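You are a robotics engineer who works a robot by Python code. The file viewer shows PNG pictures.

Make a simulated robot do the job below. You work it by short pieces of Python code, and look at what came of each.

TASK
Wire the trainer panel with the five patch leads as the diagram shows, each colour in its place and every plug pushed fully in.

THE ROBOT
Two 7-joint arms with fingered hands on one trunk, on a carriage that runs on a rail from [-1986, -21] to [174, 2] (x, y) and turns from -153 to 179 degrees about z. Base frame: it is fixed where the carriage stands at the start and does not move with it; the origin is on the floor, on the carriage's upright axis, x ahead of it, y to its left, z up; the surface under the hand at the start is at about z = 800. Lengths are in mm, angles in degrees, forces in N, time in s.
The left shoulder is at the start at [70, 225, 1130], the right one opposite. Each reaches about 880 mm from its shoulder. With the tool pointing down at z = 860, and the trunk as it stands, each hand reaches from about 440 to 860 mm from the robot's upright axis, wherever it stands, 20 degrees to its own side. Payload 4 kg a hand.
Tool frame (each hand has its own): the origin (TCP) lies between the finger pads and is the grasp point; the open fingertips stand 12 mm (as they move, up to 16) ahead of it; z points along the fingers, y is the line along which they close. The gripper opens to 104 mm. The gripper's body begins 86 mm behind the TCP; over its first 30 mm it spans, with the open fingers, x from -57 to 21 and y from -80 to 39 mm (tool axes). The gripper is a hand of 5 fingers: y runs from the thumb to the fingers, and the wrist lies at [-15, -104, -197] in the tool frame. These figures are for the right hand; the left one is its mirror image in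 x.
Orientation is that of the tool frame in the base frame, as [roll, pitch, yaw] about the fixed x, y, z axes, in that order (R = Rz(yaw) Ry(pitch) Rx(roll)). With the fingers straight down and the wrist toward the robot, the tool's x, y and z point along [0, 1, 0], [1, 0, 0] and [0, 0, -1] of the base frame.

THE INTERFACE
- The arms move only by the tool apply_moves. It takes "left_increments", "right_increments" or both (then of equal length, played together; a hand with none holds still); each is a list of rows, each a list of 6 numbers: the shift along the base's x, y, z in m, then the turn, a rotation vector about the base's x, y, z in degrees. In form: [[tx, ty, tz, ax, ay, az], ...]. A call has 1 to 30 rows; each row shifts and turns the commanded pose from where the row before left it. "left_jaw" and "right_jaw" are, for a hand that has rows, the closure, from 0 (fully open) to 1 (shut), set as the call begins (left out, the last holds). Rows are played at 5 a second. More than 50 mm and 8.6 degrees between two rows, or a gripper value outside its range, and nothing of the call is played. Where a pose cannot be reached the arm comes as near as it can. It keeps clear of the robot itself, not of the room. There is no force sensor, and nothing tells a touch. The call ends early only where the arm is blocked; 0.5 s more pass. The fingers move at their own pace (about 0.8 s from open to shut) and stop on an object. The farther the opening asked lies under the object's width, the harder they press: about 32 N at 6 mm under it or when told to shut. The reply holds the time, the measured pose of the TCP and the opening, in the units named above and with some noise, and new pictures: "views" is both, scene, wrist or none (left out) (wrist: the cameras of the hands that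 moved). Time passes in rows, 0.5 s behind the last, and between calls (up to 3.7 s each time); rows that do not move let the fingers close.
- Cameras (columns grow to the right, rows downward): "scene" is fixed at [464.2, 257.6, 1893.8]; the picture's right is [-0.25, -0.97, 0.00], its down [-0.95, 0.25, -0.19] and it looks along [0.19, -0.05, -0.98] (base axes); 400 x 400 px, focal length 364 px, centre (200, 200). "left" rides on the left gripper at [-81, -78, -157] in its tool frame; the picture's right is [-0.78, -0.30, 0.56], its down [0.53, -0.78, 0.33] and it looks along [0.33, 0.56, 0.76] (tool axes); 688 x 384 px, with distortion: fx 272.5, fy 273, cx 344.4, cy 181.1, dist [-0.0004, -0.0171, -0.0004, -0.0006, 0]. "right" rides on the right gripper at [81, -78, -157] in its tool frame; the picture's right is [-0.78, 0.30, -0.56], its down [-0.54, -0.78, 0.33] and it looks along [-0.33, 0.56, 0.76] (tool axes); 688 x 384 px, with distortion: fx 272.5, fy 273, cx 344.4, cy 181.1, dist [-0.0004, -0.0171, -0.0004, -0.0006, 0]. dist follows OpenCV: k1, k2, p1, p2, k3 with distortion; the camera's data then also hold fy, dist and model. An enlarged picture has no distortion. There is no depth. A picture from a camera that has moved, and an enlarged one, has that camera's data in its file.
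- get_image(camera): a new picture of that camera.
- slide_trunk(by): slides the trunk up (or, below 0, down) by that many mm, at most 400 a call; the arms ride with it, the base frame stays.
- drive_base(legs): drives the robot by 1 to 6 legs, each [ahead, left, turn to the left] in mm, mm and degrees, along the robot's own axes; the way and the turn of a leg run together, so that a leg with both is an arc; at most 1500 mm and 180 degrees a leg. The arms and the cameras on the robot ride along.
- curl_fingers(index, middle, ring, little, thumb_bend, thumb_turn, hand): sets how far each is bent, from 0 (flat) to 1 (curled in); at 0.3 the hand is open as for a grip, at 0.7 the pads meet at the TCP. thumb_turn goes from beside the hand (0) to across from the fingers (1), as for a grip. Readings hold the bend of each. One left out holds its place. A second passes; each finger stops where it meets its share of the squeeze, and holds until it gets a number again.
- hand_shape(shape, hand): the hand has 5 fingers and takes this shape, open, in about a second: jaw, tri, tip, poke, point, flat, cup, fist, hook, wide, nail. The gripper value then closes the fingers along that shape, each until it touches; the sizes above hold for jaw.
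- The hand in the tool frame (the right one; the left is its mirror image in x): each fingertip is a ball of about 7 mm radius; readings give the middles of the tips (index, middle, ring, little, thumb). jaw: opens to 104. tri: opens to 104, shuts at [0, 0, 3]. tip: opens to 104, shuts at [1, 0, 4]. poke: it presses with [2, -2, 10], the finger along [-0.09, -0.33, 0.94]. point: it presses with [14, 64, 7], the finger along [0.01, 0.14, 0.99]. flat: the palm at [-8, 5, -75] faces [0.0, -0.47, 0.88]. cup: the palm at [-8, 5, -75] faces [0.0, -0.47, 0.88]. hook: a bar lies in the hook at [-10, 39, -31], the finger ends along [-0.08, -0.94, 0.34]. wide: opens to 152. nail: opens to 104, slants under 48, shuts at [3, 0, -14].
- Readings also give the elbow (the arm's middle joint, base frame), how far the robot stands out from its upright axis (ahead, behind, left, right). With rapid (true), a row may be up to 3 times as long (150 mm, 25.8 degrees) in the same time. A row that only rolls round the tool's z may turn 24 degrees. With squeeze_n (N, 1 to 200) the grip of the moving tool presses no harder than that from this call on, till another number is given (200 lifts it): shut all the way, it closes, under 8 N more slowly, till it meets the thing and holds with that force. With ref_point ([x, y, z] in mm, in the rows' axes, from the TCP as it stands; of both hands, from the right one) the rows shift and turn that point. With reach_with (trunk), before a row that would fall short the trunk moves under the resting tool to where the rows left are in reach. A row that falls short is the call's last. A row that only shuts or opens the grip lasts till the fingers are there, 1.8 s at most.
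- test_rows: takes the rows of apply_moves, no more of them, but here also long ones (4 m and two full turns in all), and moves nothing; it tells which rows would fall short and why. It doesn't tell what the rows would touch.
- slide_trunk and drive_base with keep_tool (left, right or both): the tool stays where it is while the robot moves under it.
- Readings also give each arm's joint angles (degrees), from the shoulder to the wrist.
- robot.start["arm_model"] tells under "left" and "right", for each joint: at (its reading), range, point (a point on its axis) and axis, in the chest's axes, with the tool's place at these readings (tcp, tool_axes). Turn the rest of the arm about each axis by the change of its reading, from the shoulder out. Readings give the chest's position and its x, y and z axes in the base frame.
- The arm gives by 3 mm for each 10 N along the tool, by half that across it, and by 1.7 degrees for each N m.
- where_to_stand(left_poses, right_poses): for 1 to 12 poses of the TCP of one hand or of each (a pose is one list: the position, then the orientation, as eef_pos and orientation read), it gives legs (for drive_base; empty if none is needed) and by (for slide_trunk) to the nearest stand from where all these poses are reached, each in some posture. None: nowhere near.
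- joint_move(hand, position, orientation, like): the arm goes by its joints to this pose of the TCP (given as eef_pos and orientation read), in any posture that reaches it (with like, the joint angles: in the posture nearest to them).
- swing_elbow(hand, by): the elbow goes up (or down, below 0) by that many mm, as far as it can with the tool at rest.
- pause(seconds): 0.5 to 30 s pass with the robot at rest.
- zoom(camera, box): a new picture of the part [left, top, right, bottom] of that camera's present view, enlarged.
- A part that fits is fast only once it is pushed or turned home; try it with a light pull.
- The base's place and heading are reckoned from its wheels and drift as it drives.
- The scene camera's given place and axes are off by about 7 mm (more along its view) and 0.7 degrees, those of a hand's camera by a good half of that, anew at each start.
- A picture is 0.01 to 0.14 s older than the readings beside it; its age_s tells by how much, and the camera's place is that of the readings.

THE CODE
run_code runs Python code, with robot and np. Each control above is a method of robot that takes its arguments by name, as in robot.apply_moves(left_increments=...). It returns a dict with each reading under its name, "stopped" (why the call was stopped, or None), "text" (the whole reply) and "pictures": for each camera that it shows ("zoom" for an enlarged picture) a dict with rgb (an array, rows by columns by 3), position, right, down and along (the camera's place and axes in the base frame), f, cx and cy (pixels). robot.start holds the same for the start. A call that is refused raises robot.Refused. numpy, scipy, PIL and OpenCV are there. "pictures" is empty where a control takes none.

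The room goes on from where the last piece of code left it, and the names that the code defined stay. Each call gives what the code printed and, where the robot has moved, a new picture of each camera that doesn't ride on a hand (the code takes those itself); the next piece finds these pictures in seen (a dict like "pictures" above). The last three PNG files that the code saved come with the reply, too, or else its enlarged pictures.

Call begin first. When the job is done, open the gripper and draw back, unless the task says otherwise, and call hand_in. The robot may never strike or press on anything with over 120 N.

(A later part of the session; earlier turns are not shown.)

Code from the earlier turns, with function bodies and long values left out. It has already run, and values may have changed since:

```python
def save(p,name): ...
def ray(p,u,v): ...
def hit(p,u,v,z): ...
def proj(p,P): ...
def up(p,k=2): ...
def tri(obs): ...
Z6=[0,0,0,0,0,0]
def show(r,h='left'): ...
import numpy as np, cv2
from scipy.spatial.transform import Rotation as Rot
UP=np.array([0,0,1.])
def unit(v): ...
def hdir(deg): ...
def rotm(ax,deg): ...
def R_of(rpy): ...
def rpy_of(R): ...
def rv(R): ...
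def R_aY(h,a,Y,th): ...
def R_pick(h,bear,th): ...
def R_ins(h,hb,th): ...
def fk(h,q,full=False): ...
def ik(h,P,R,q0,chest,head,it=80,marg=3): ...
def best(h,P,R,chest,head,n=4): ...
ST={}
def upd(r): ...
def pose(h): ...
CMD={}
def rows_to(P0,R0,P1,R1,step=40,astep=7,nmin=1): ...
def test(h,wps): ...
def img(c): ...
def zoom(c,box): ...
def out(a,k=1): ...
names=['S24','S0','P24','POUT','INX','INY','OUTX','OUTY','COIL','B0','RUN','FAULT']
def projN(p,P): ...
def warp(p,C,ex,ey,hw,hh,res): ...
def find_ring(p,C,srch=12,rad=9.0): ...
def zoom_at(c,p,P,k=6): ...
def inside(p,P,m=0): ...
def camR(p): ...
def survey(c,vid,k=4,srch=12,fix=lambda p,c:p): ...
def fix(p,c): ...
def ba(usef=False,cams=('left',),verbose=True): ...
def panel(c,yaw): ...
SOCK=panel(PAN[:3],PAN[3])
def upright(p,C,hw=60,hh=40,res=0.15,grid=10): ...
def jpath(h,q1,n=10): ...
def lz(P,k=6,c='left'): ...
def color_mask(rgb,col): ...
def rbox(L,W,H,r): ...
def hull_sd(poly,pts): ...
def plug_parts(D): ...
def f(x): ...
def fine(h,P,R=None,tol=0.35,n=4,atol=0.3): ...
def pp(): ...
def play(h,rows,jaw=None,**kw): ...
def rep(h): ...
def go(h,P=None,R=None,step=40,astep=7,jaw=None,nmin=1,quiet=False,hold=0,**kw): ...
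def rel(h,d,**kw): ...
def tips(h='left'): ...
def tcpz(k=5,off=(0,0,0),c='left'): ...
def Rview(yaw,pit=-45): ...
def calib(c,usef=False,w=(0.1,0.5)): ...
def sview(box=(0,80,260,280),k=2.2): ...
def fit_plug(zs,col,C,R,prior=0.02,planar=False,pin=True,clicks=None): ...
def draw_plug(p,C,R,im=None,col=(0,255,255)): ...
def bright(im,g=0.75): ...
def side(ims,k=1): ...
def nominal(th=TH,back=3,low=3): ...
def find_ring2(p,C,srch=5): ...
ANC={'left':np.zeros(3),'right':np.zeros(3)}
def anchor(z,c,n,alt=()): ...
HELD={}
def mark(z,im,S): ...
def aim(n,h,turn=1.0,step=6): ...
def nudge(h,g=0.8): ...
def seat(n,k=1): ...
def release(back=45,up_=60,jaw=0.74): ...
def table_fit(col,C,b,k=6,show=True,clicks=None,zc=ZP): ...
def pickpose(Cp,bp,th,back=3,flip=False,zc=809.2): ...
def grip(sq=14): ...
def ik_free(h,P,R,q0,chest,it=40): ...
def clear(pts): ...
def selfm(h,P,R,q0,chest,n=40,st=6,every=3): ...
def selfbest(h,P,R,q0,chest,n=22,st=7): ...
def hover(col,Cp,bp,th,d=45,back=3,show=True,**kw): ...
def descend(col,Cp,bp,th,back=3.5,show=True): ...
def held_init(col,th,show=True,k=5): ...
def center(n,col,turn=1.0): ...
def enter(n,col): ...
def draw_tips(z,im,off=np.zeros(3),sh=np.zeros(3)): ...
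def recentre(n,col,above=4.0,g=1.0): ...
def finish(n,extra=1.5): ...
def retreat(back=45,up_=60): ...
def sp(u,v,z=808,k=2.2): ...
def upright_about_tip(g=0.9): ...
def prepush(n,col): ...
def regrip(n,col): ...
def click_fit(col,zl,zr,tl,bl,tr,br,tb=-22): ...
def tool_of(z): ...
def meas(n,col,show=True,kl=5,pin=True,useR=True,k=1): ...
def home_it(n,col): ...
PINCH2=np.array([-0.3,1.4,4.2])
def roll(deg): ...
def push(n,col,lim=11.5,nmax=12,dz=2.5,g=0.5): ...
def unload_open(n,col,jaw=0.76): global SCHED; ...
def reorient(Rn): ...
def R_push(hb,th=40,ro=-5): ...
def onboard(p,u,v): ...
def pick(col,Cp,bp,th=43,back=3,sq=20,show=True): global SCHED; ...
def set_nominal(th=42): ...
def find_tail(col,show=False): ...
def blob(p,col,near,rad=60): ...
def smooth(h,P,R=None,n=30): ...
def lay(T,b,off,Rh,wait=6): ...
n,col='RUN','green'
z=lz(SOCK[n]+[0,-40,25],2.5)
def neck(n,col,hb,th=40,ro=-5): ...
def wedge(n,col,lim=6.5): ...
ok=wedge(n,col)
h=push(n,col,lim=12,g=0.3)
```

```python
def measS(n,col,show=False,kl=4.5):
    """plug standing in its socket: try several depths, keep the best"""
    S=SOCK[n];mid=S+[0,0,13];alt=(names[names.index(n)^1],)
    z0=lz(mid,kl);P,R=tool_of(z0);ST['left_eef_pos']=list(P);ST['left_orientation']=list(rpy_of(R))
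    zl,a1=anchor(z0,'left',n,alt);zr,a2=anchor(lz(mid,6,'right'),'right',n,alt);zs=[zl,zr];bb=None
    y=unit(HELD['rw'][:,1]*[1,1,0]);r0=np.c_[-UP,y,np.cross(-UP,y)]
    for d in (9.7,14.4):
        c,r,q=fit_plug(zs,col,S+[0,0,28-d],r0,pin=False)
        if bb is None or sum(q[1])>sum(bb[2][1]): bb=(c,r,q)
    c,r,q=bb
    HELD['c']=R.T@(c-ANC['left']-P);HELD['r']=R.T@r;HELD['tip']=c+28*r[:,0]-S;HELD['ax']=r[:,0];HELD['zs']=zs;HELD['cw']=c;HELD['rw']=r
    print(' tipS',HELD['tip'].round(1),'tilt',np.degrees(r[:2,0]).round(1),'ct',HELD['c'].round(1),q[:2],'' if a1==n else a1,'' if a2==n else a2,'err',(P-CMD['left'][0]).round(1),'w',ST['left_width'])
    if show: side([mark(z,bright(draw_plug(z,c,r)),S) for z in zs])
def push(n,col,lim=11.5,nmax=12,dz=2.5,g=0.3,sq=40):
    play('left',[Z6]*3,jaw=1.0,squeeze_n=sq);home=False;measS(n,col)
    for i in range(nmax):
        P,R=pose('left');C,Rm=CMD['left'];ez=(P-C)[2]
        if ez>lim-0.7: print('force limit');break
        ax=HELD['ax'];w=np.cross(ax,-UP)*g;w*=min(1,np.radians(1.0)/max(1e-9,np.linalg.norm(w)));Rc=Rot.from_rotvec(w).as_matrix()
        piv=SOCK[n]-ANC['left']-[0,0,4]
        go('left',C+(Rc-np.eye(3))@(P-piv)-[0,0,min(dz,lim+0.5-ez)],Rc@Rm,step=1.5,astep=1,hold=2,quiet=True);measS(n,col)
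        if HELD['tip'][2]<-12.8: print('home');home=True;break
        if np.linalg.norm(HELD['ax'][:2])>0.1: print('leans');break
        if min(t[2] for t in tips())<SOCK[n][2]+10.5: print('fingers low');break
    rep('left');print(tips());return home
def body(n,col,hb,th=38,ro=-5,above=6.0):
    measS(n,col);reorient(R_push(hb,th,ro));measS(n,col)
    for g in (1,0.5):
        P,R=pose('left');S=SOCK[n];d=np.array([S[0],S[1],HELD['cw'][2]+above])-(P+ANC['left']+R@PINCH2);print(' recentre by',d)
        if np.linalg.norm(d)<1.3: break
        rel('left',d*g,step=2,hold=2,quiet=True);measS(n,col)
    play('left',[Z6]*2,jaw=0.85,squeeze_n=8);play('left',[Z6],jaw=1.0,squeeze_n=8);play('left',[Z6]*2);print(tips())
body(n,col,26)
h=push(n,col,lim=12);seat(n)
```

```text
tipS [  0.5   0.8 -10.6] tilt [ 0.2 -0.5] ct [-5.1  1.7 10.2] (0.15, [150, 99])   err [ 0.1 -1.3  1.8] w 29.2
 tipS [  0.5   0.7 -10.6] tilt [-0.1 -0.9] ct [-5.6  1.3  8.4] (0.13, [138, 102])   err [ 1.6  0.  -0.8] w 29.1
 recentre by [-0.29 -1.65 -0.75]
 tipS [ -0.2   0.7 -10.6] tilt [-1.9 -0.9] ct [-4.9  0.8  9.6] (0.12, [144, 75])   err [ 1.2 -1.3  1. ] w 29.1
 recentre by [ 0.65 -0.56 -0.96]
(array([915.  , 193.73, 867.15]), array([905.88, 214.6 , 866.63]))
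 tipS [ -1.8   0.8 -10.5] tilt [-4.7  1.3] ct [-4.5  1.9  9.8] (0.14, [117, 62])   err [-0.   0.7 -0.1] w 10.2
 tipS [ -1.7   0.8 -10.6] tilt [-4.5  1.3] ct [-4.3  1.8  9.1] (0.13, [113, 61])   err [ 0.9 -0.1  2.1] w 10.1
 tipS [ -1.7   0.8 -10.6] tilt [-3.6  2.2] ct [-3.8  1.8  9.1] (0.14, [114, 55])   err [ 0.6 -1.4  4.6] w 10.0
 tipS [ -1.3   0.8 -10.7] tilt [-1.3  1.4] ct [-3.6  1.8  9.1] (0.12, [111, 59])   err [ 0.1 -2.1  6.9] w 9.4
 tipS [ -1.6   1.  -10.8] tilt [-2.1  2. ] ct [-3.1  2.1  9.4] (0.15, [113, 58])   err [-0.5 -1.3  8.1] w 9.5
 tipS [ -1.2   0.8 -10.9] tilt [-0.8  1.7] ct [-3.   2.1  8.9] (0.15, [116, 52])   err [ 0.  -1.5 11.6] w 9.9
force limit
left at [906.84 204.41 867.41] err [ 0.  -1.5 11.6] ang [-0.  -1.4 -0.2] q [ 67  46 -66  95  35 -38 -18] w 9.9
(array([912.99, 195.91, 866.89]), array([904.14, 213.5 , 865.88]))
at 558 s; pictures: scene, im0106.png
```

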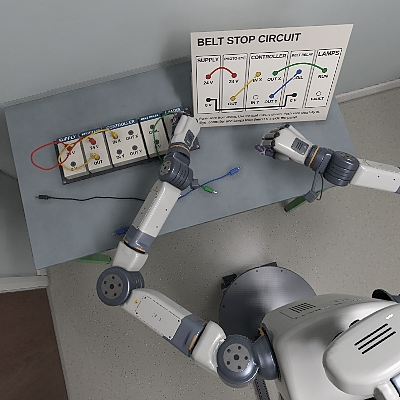

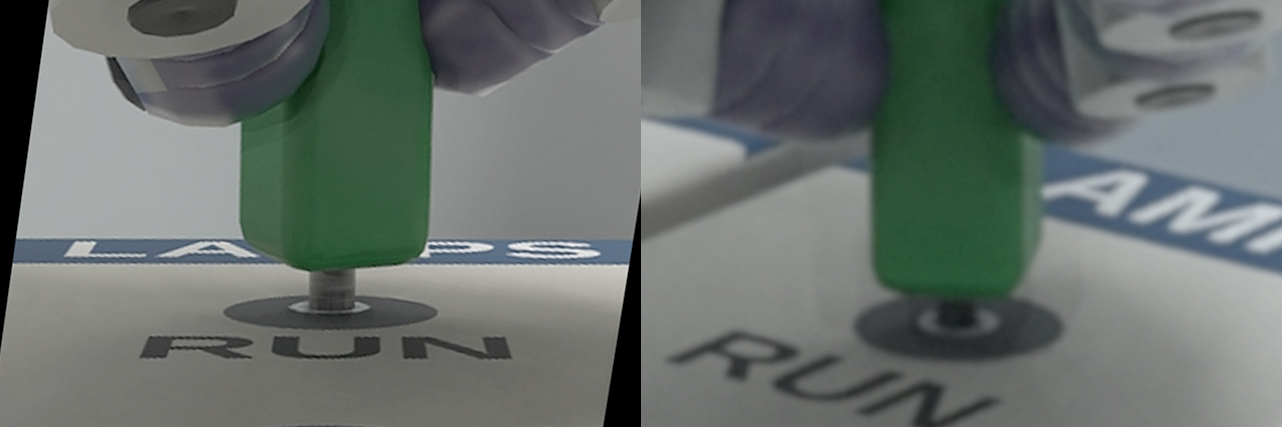

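```python
def wiggle(a=0.8,dz=0.0):
    rows=[[x/1000,y/1000,-dz/8000,0,0,0] for x,y in [(a,0),(-a,a),(-a,-a),(a,-a),(a,a),(-a,a),(-a,-a),(a,0)]]
    play('left',rows+[Z6]*2)
wiggle(0.8,1.5);measS(n,col);seat(n);print(tips())
```

```text
tipS [ -0.6   0.9 -14.7] tilt [-0.6  0.8] ct [-3.3  2.5  9.5] (0.15, [116, 49]) FAULT  err [-0.  -1.2  9.4] w 9.9
(array([912.94, 196.2 , 863.17]), array([904.47, 213.13, 861.81]))
at 560 s; pictures: scene, im0107.png
```

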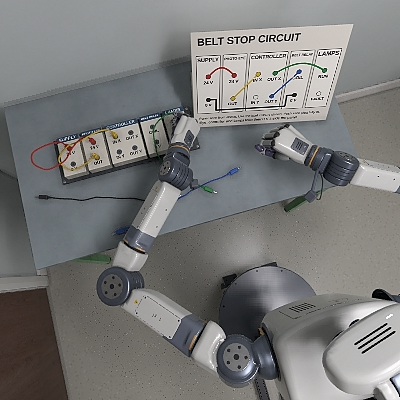

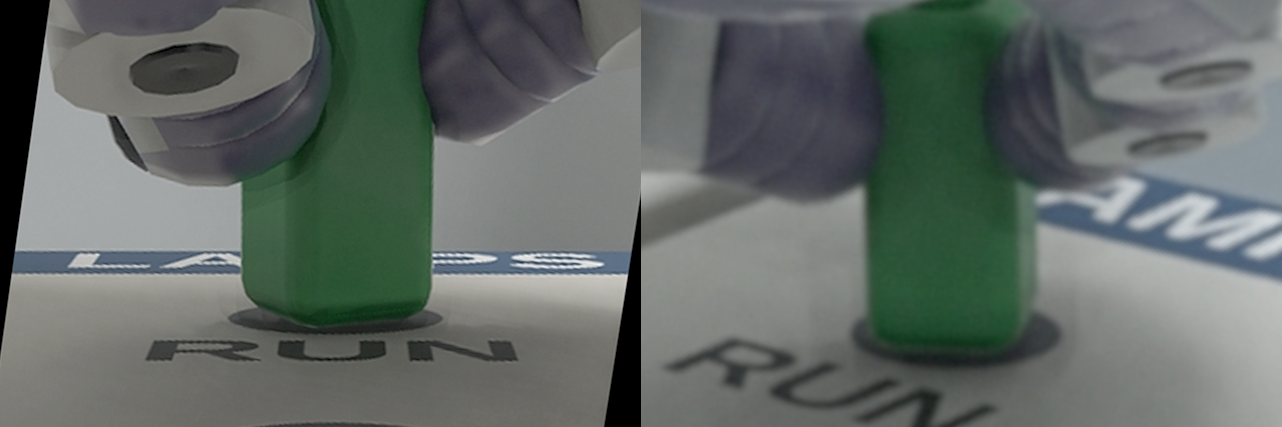

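```python
finish(n,0.5)
R=CMD['left'][1];hh=unit(R[:,2]*[1,1,0]);rel('left',-hh*30+[0,0,14],step=6)
pr=fix(img('right'),'right');z=zoom_at('right',pr,SOCK[n]+[-100,20,40],2.2);out(bright(z['rgb']),1.5)
```

```text
left at [906.1 203.8 862.6] err [-0.7 -2.1  8.8] ang [ 0.  -1.3 -0.2] q [ 66  46 -66  95  35 -38 -18] w 9.9
left at [906.9 204.9 864. ] err [ 0.1 -1.  -0.1] ang [ 0.3 -0.4 -0.3] q [ 67  46 -66  95  36 -38 -19] w 9.9
left at [878.6 194.3 876.6] err [ 0.  -1.5 -1.5] ang [-0.  -0.4 -0.1] q [ 66  48 -64 102  34 -43 -15] w 28.2
at 566 s; pictures: scene, im0108.png, im0109.png
```

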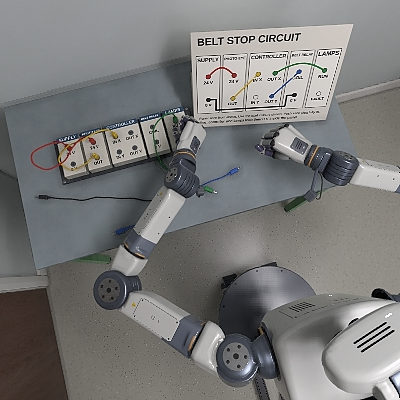

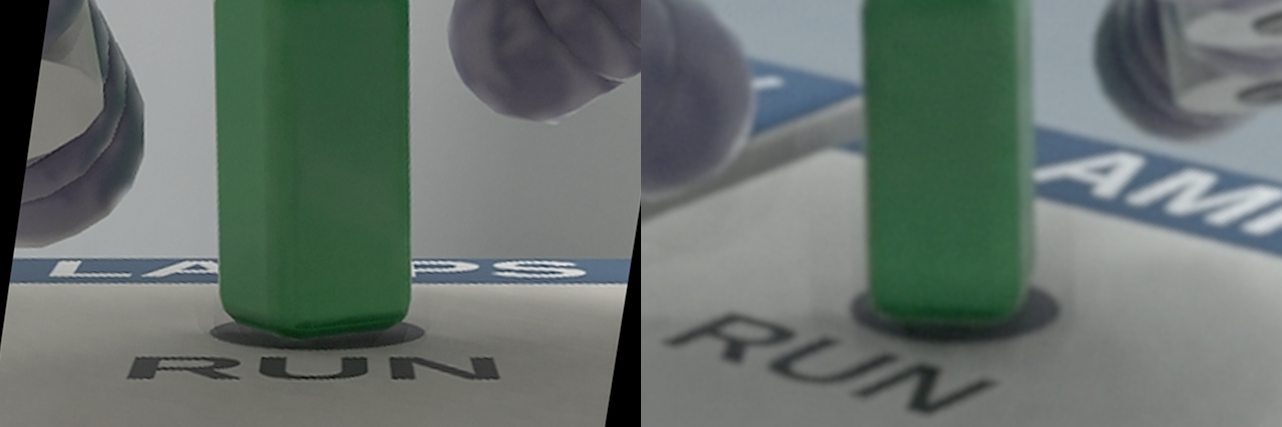

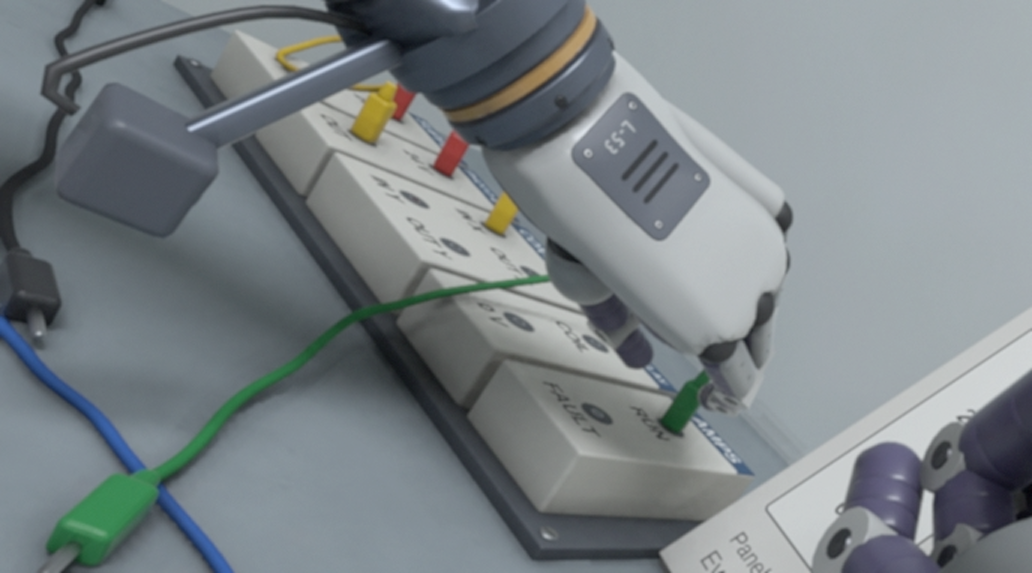

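```python
rel('left',-hh*25+[0,-8,15],step=8,quiet=True);rel('left',[-25,-5,80],step=20)
go('right',[700,-120,1000],Rview(45,-30))
go('left',[720,200,1010],R_pick('left',-120,0))
go('left',[660,240,960],R_pick('left',-125,30))
p=fix(img('left'),'left');out(p,1.5)
z=lz(np.array([690,185,808.]),3);out(z,1.5)
```

```text
left at [828.8 172.5 974.1] err [-1.2 -1.9  1. ] ang [-0.  -0.4 -0.2] q [ 76  49 -61 113  42 -58 -13] w 28.2
right at [ 698.9 -120.1  999.4] err [-1.1 -0.1 -0.6] ang [ 0.2  0.2 -0.4] q [ 83  63 -62 124  78 -46  22] w 0.1
left at [ 719.1  197.7 1008.2] err [-0.9 -2.3 -1.8] ang [-0.  -0.4  0.1] q [ 85  48 -49 105  80 -92  22] w 28.2
left at [658.9 238.7 958.6] err [-1.1 -1.3 -1.4] ang [ 0.1 -0.3  0.1] q [ 63  64 -37 104 109 -80  13] w 28.2
at 574 s; pictures: scene, im0110.png, im0111.png
```

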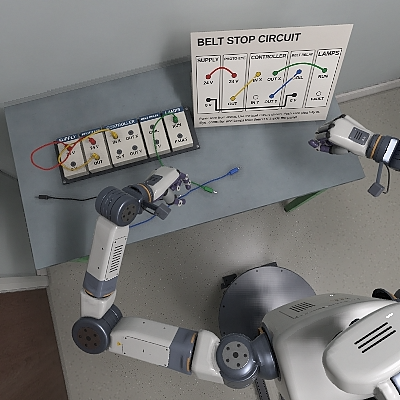

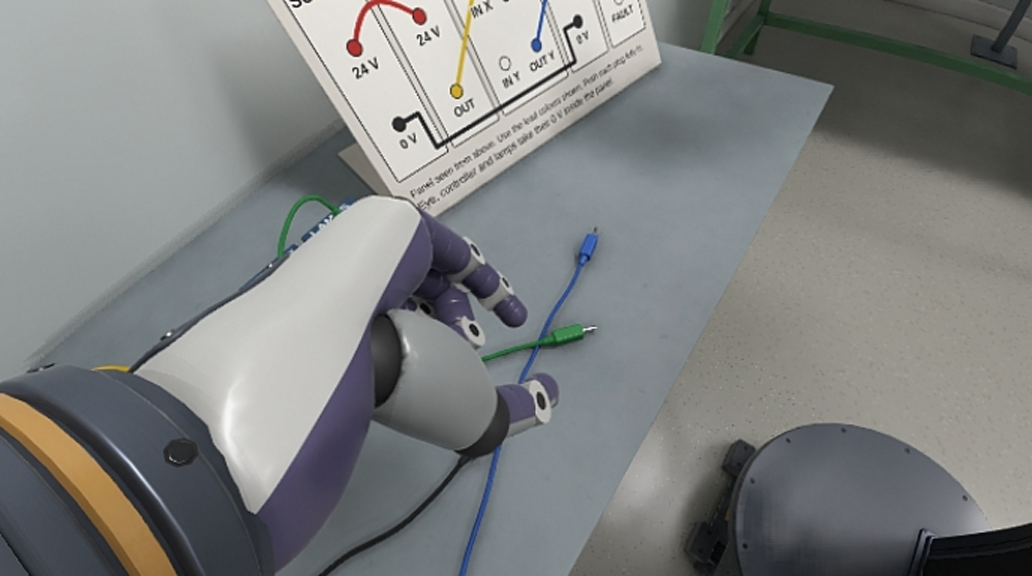

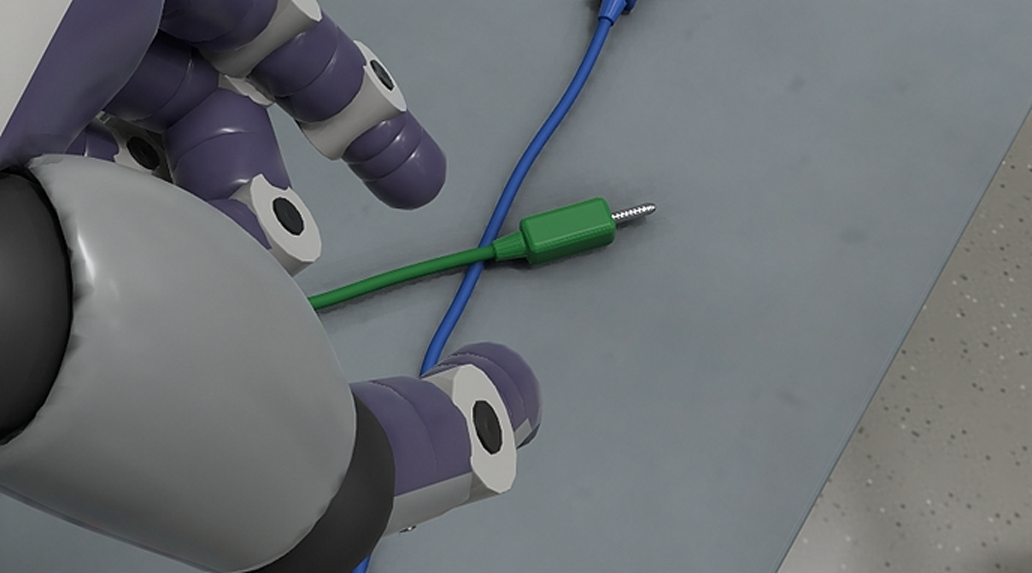

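```python
c=hit(z,567/1.5,228/1.5,808);t=hit(z,655/1.5,207/1.5,806);b=np.degrees(np.arctan2(*(t-c)[[1,0]]));print(c,b)
SCHED=(5,3,2,1.2,0.7,0.5,0.4)
Cp,bp=table_fit('green',c,b,show=False)
print(test('left',[pickpose(Cp,bp,42)]))
Cp,bp=hover('green',Cp,bp,42,50,jaw=0.79,show=False)
Cp,bp=descend('green',Cp,bp,42,back=1.5,show=False)
z=lz(Cp,4.5);out(bright(z['rgb']))
```

```text
[687.58 161.47 808.  ] -128.88497824874352
green [687.25 161.49 806.3 ] -128.8 (0.23, [164], [14])
every row is in reach
left fingertips at the last pose, as now bent (base frame): [[705.0, 151.0, 809.0], [712.0, 198.0, 842.0], [720.0, 214.0, 837.0], [727.0, 224.0, 834.0], [673.0, 177.0, 810.0]]
left at [681.4 185.7 855.2] err [-0.1 -2.  -0.7] ang [ 0.1 -0.3  0.4] q [ 51  56 -41  98 111 -71   5] w 20.8
green [686.96 160.   806.3 ] -128.9 (0.24, [197], [14])
green [686.46 159.97 806.3 ] -129.3 (0.13, [151], [17])
left at [687.2 162.8 812.6] err [-0.8 -1.1  0.9] ang [ 0.1 -0.2  0.5] q [ 48  52 -43  96 107 -68   3] w 21.0
(array([699.92, 148.93, 809.94]), array([670.76, 172.2 , 810.4 ])) [36.4, -8.0, -62.6]
at 579 s; pictures: scene, im0112.png
```

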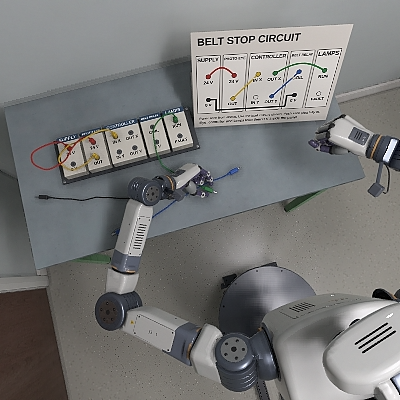

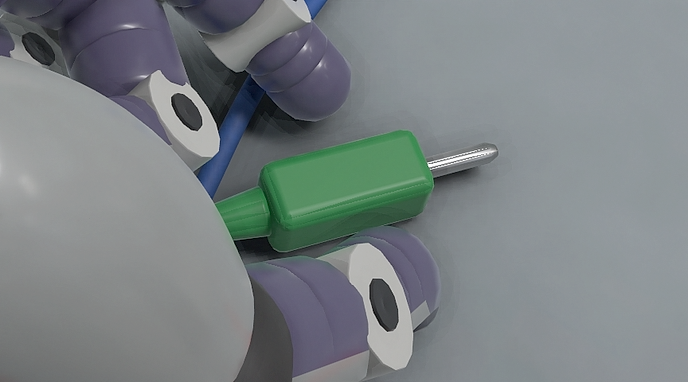

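```python
rel('left',[0,0,-0.7],step=2,hold=1,quiet=True)
grip(20);rel('left',[0,0,30],step=8,hold=1);print(ST['left_fingertips'][0],ST['left_fingertips'][4])
z1=tcpz(4)
HELD['c']=np.array([1,2.0,8.5]);HELD['r']=nominal(42)[1]
n,col='OUTX','green';S=SOCK[n]
path=[((690,260,900),R_pick('left',-140,30)),((770,340,930),R_ins('left',35,75)),((850,350,930),R_ins('left',40,48)),(S+[-8,-6,70],R_ins('left',48,41))]
print(test('left',path+[(S+[0,0,15],R_ins('left',48,36))]))
for P,R in path[:2]: go('left',P,R,step=12,astep=5)
side([bright(z1['rgb']),img('right')['rgb']])
```

```text
closed 14.4 (array([694.82, 152.53, 808.43]), array([676.14, 168.08, 810.3 ]))
left at [688.1 162.1 849.8] err [ 0.1 -1.8 -0.2] ang [ 0.2 -0.2  0.3] q [ 52  52 -42  97 108 -70   7] w 9.7
[-0.5, 9.8, 2.6] [-1.0, -12.3, 3.0]
every row is in reach
left fingertips at the last pose, as now bent (base frame): [[921.0, 340.0, 853.0], [882.0, 316.0, 896.0], [883.0, 321.0, 914.0], [885.0, 324.0, 927.0], [905.0, 355.0, 853.0]]
left at [688.7 259.3 898.1] err [-1.3 -0.7 -1.9] ang [ 0.2 -0.1  0.5] q [ 61  56 -40  89 112 -88 -10] w 9.3
left at [771.1 337.3 928.4] err [ 1.1 -2.7 -1.6] ang [-0.1 -0.5 -0.1] q [ 68  59 -41  94  85 -80 -32] w 9.3
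at 590 s; pictures: scene, im0113.png
```

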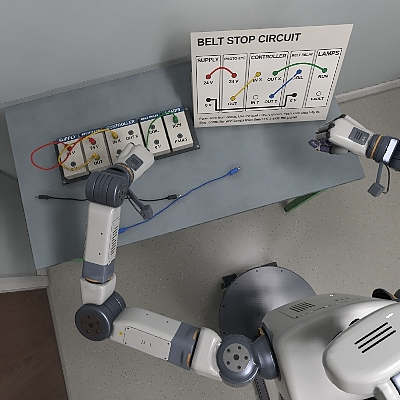

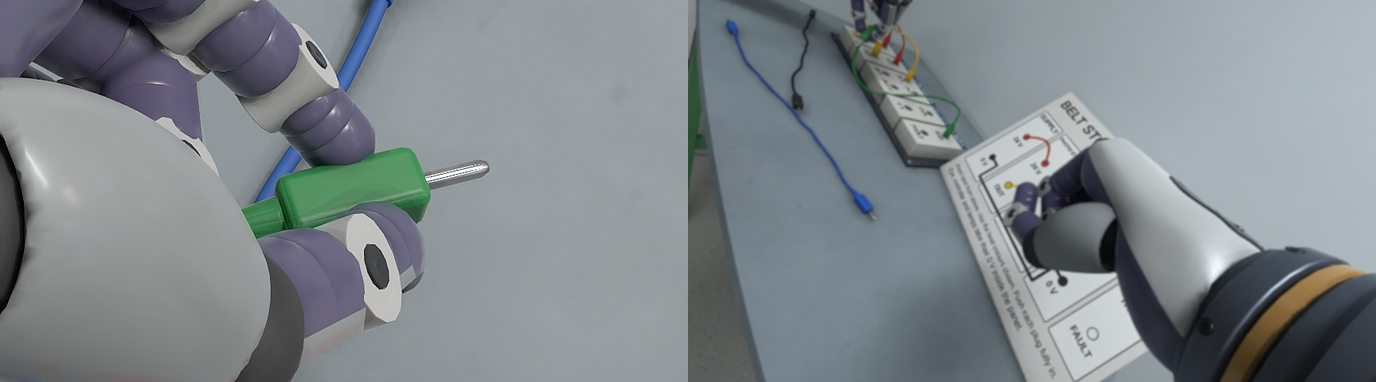

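```python
RV=((760,60,940),Rview(50,-40))
go('right',*RV,hold=2)
z=lz(np.array([830,290,880.]),2.2,'right');zl=img('left')
side([bright(z['rgb']),bright(zl['rgb'])])
```

```text
right at [761.   59.5 938.8] err [ 1.  -0.5 -1.2] ang [ 0.3  0.2 -0.4] q [ 70  33 -66 110  41 -37  37] w 0.1
at 592 s; pictures: scene, im0114.png
```

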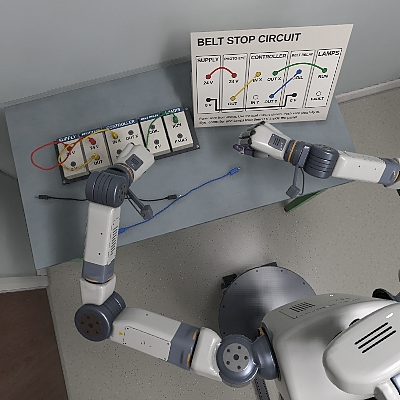

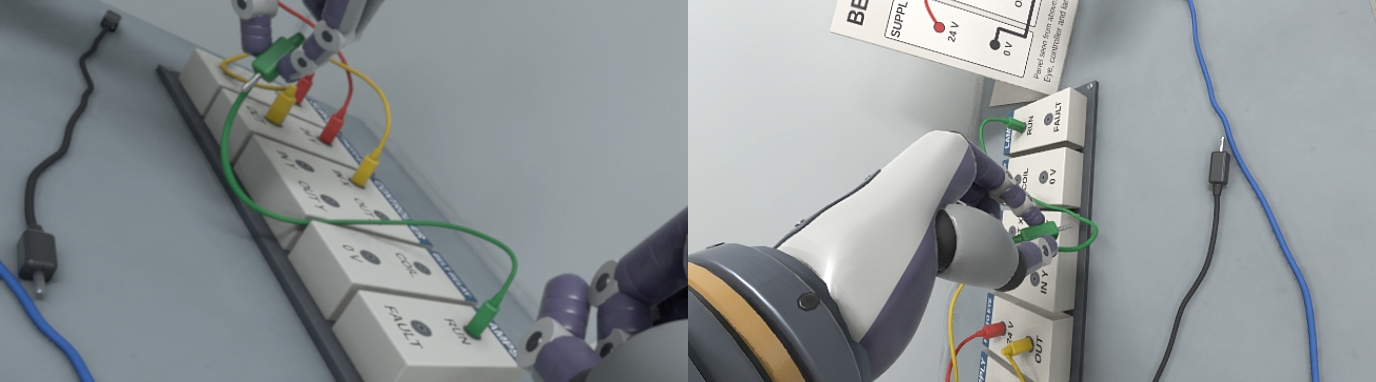

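```python
path=[((800,350,1040),R_ins('left',45,60)),((900,345,1060),R_ins('left',48,45)),((1010,340,1040),R_ins('left',48,40)),((1020,340,950),R_ins('left',48,40))]
print(test('left',path))
for P,R in path[:3]: go('left',P,R,step=12,astep=4)
z=lz(np.array([950,290,940.]),2.0,'right');zl=img('left')
side([bright(z['rgb']),bright(zl['rgb'])])
```

```text
every row is in reach
left fingertips at the last pose, as now bent (base frame): [[1028.0, 336.0, 948.0], [991.0, 313.0, 995.0], [993.0, 319.0, 1011.0], [994.0, 322.0, 1025.0], [1011.0, 349.0, 947.0]]
left at [ 799.7  348.2 1038.8] err [-0.3 -1.8 -1.2] ang [-0.  -0.3  0.2] q [ 84  53 -44  93  69 -88 -25] w 9.3
left at [ 900.   342.7 1058.4] err [-0.  -2.3 -1.6] ang [ 0.  -0.1 -0.1] q [ 88  42 -51  79  51 -78 -32] w 9.4
left at [1010.   338.9 1037.7] err [-0.  -1.1 -2.3] ang [ 0.2 -0.2 -0. ] q [ 91  26 -53  48  45 -61 -44] w 10.7
at 599 s; pictures: scene, im0115.png
```

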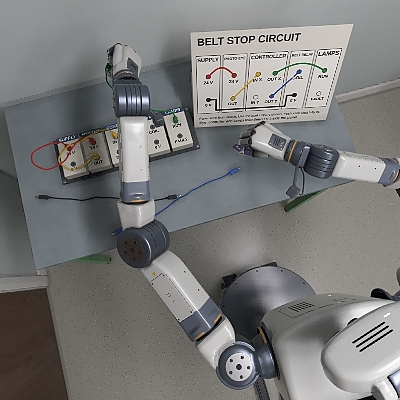

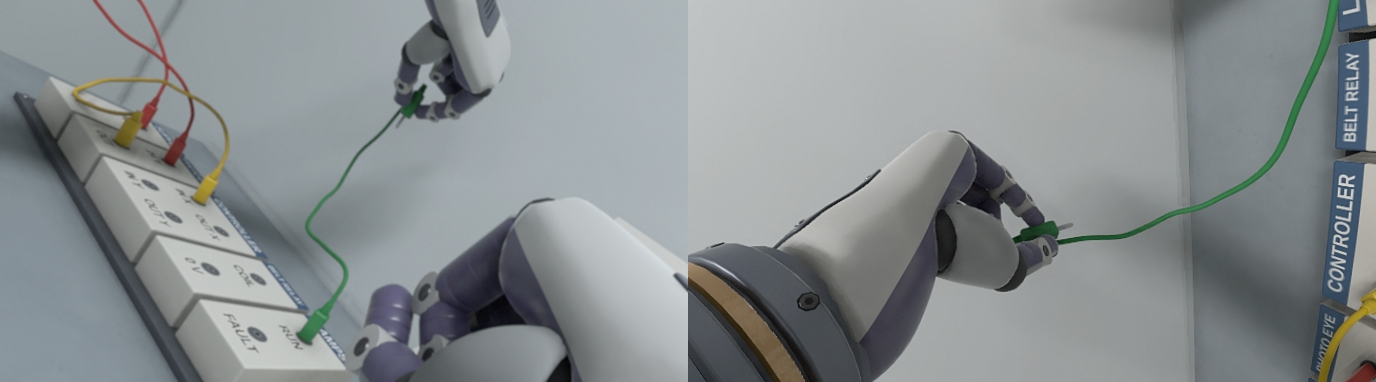

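```python
go('left',(1015,320,935),R_ins('left',48,40),step=10)
z1=lz(np.array([980,290,870.]),2.2,'right')
go('left',(950,335,915),R_ins('left',48,40),step=8)
z2=lz(np.array([980,290,870.]),2.2,'right')
side([bright(z1['rgb']),bright(z2['rgb'])]);out(bright(img('left')['rgb']))
```

```text
left at [1015.3  317.3  933.2] err [ 0.3 -2.7 -1.8] ang [ 0.3 -0.2 -0. ] q [ 79  28 -54  56  38 -54 -35] w 10.7
left at [951.3 332.2 914.2] err [ 1.3 -2.8 -0.8] ang [ 0.1 -0.3 -0.1] q [ 71  40 -53  78  36 -60 -27] w 10.7
at 604 s; pictures: scene, im0116.png, im0117.png
```

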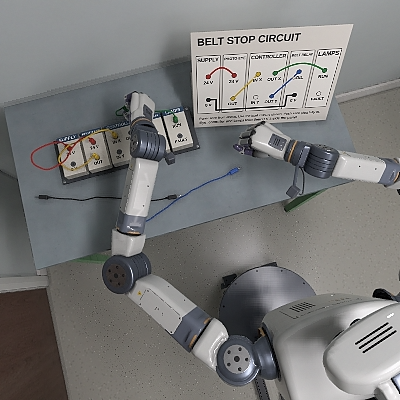

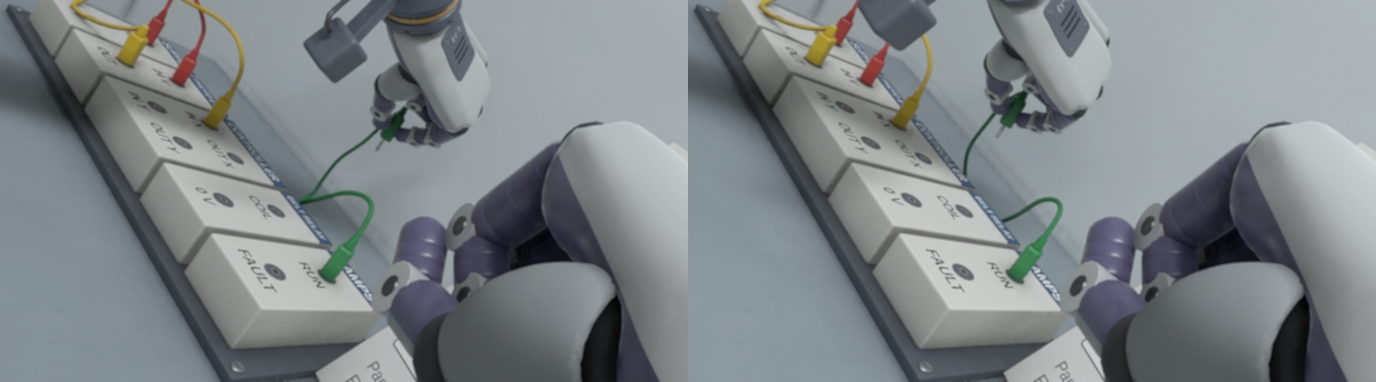

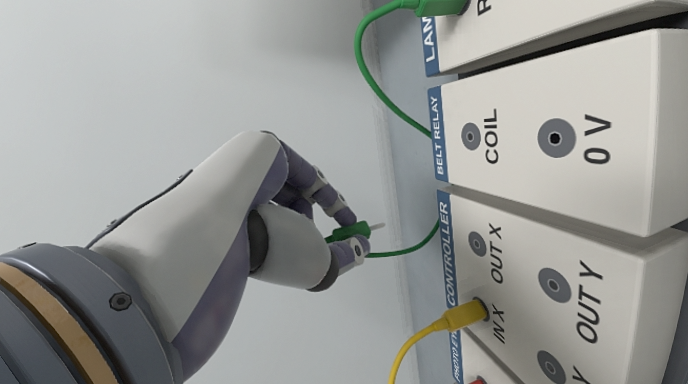

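```python
go('left',S+[-4,-4,58],R_ins('left',48,40),step=6,hold=2)
SCHED=(4,2.5,1.5,1.0,0.6,0.5,0.4)
HELD['r']=nominal(38)[1]
meas(n,col,kl=4.5);a=HELD['r'][:,0];print('theta',np.degrees(np.arctan2(a[2],-a[0])))
```

```text
left at [908.8 339.3 898.7] err [ 0.3 -2.3 -1.1] ang [ 0.1 -0.3  0. ] q [ 67  46 -52  89  36 -63 -22] w 9.9
 tip [ 2.7 -0.8 26.3] tilt [-1.9  1.5] ct [2.6 2.5 8.2] (0.14, [115, 46], [20, 24])   err [ 0.3 -1.3 -0.1]
theta 39.3993113072125
at 606 s; pictures: scene, im0118.png
```

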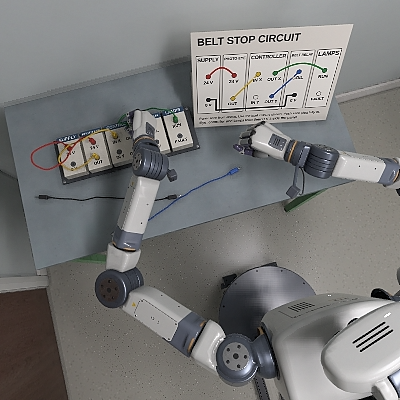

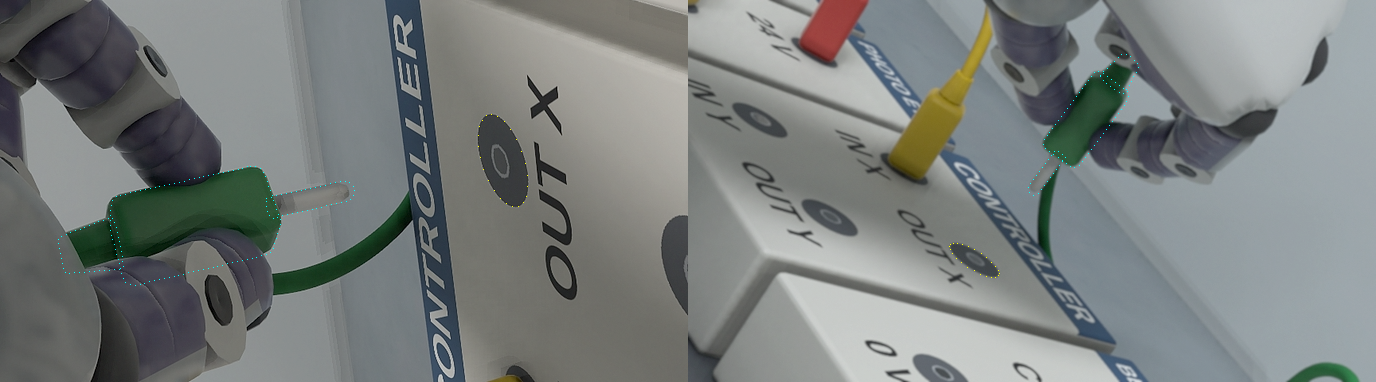

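```python
SCHED=(2.2,1.4,1.0,0.8,0.6,0.5,0.4)
ok=center(n,col);print(ok)
if ok:
    enter(n,col)
    if HELD['tip'][2]<-2.5 and np.linalg.norm(HELD['tip'][:2])<1.6: ok=wedge(n,col);seat(n)
```

```text
tip [-0.6 -2.1 11.3] tilt [-0.7 -2.4] ct [2.  2.1 7.8] (0.14, [128, 47], [28, 23])   err [ 0.6 -0.7 -0.2]
 tip [3.3 0.2 8.4] tilt [3.8 1.9] ct [2.3 2.4 8.3] (0.15, [128, 47], [28, 24])   err [ 1.1 -1.9  0.2]
 tip [-1.2 -0.9  2. ] tilt [3.3 1.5] ct [1.7 1.7 6.8] (0.14, [156, 46], [26, 27])   err [ 1.7 -1.5 -0.1]
 tip [-0.3 -0.6  2.9] tilt [ 1.1 -0.1] ct [2.1 2.3 8.3] (0.15, [138, 40], [22, 25])   err [ 1.2 -2.2 -0.8]
True
 tip [-1.2  0.1 -3.1] tilt [0.9 4.6] ct [1.3 1.7 5.9] (0.1, [147, 41], [0, 0])   err [ 2.7 -3.1  0.3]
 tip [-1.5 -0.4 -3.5] tilt [ 1.3 -4.5] ct [1.4 1.2 7.1] (0.12, [113, 53], [0, 0])   err [ 0.4 -0.6 -0.5]
 tip [-1.4 -0.3 -4.6] tilt [ 1.8 -1.9] ct [2.4 2.  7. ] (0.13, [103, 46], [0, 0])   err [-0.2 -2.9  0.7]
 tip [-1.4 -0.3 -5.4] tilt [ 0.8 -0.5] ct [2.6 2.2 6.7] (0.14, [99, 46], [0, 0])   err [-0.7 -2.3  1.7]
 tip [-1.4 -0.3 -8. ] tilt [-0.7 -1.6] ct [2.7 2.4 7. ] (0.13, [105, 46], [0, 0])   err [ 0.4 -2.7  3.3]
 tip [-1.6 -0.4 -8.1] tilt [-1.2 -0.6] ct [3.1 2.4 6.4] (0.13, [105, 44], [0, 0])   err [ 0.9 -2.7  6.3]
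at 618 s; pictures: scene, im0119.png, im0120.png
```

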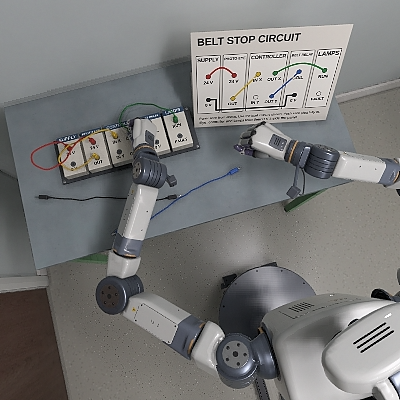

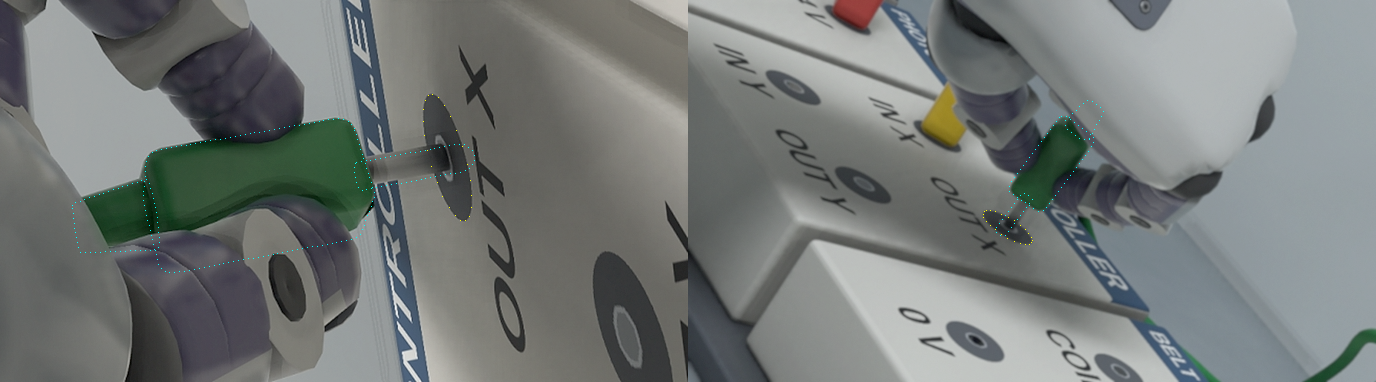

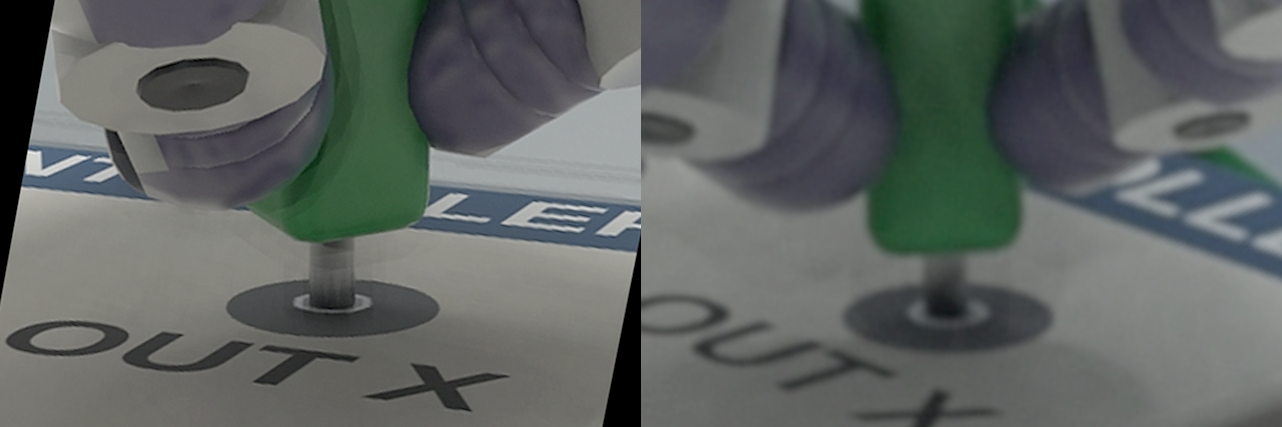

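```python
wiggle(0.8,0.5);measS(n,col)
def reopen(n,col,jaw=0.78):
    P,R=pose('left');C=CMD['left'][0];go('left',[(C[0]+P[0])/2,(C[1]+P[1])/2,P[2]+1],step=2,hold=2,quiet=True)
    play('left',[Z6]*4,jaw=jaw);play('left',[Z6]*2)
reopen(n,col);body(n,col,48)
h=push(n,col,lim=11)
if not h and HELD['tip'][2]<-10.3: wiggle(0.8,1.5);measS(n,col)
seat(n)
```

```text
tipS [-1.7 -0.3 -8.3] tilt [-0.9 -0.7] ct [3.  2.1 6.2] (0.12, [91, 42])   err [ 0.6 -2.7  5.3] w 7.1
 tipS [ 1.7  0.7 -8.5] tilt [ 1.6 -0.4] ct [3.2 2.5 7.9] (0.12, [226, 52])   err [ 1.3 -1.2 -0.1] w 22.6
 tipS [ 1.8  0.8 -8.3] tilt [ 2.1 -0.2] ct [3.5 2.1 8.1] (0.12, [234, 51])   err [ 1.4 -2.1  0.1] w 22.6
 recentre by [3.3  2.7  6.71]
 tipS [ 1.9  0.9 -8.4] tilt [2.4 0.1] ct [-4.   0.5  8.3] (0.12, [229, 60])   err [ 1.1 -1.5 -1.9] w 22.6
 recentre by [-0.35  0.18  0.56]
(array([917.37, 338.54, 868.07]), array([902.67, 354.14, 866.72]))
 tipS [-0.5 -0.4 -7.7] tilt [-1.7  1.4] ct [-4.5  2.3  6.7] (0.14, [168, 46])   err [ 0.9 -1.4 -1.1] w 10.0
 tipS [ 0.1 -0.1 -7.8] tilt [-1.2  2. ] ct [-3.6  2.9  7.1] (0.15, [160, 45])   err [ 0.5 -1.5  1.6] w 9.2
 tipS [ 1.2  0.4 -8.6] tilt [-1.4  1.2] ct [-2.6  3.6  8.7] (0.18, [158, 50])   err [-0.  -2.   2.8] w 9.2
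 tipS [ 1.5  0.6 -9.4] tilt [-0.7  1.3] ct [-2.3  3.8  9. ] (0.14, [147, 46])   err [-0.7 -1.2  4.6] w 9.2
 tipS [  1.6   0.5 -10.1] tilt [0.5 0.5] ct [-2.8  3.5  8.3] (0.15, [150, 44])   err [-0.4 -0.7  6.2] w 9.2
 tipS [  1.5   0.4 -10.7] tilt [0.8 1. ] ct [-2.5  3.5  7.9] (0.18, [154, 44])   err [-0.  -1.8  8.2] w 9.2
 tipS [  1.4   0.9 -16.5] tilt [0.5 0.6] ct [-2.5  3.6  8.7] (0.16, [163, 48]) None OUTY err [-0.7 -1.6  5.4] w 9.2
home
left at [907.15 344.96 861.3 ] err [-0.7 -1.6  5.4] ang [ 0.1 -1.  -0.3] q [ 58  49 -49  92  28 -52 -14] w 9.2
(array([916.37, 338.6 , 859.87]), array([902.85, 351.81, 859.24]))
at 635 s; pictures: scene, im0121.png
```

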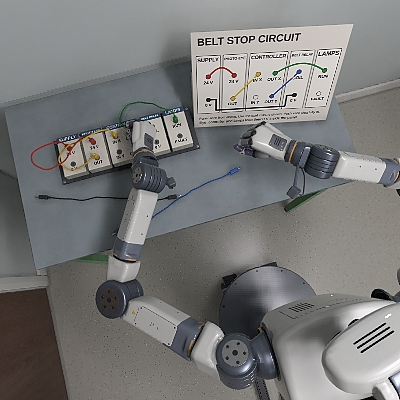

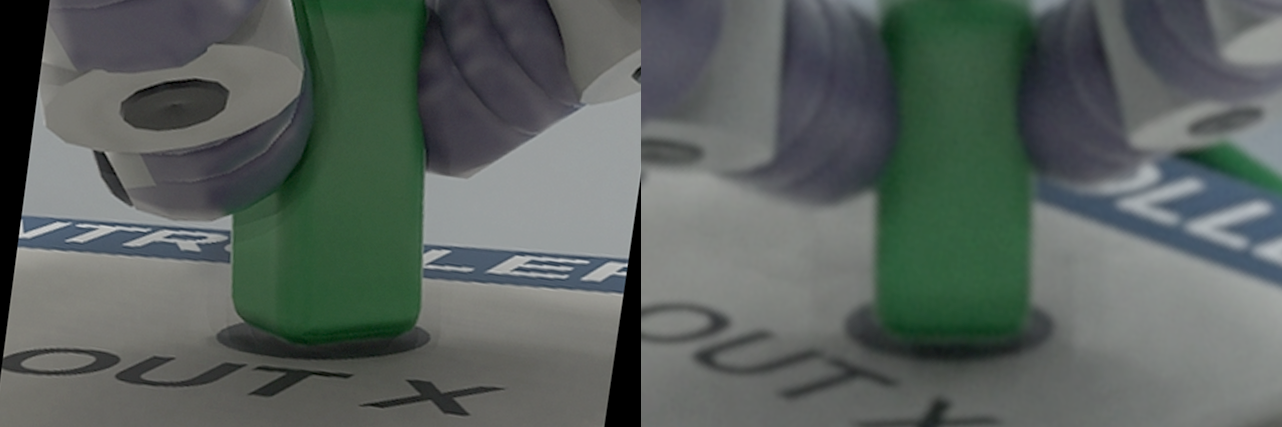

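```python
finish(n,2.5);retreat()
p1=fix(img('left'),'left');out(bright(p1['rgb']),1.3)
go('right',[700,-150,1000],Rview(45,-30))
go('left',[690,400,1020],R_pick('left',-100,0))
go('left',[660,620,1020],R_pick('left',-90,10))
ps=sview((10,80,250,260))
```

```text
left at [906.3 345.3 861.2] err [-1.5 -1.3  7.8] ang [ 0.1 -1.1 -0.2] q [ 58  49 -49  92  28 -51 -14] w 9.2
left at [908.1 345.3 863.6] err [ 0.3 -1.3  0.9] ang [ 0.1 -0.5 -0.2] q [ 58  49 -49  92  29 -52 -15] w 9.2
left at [862.4 305.7 942.4] err [-1.  -0.5 -1.3] ang [ 0.  -0.4 -0.2] q [ 64  49 -47 104  32 -68 -12] w 25.5
right at [ 699.9 -151.6  999.3] err [-0.1 -1.6 -0.7] ang [ 0.5  0.2 -0.3] q [ 79  68 -59 123  84 -44  15] w 0.1
left at [ 689.6  397.8 1019. ] err [-0.4 -2.2 -1. ] ang [ 0.4 -0.2  0.1] q [  69   64  -24  102   76 -102   15] w 25.4
left at [ 658.8  619.4 1019.2] err [-1.2 -0.6 -0.8] ang [ 0.2 -0.3  0.2] q [  68   74  -17   67   80 -100  -11] w 25.4
at 649 s; pictures: scene, im0122.png, im0123.png, im0124.png
```

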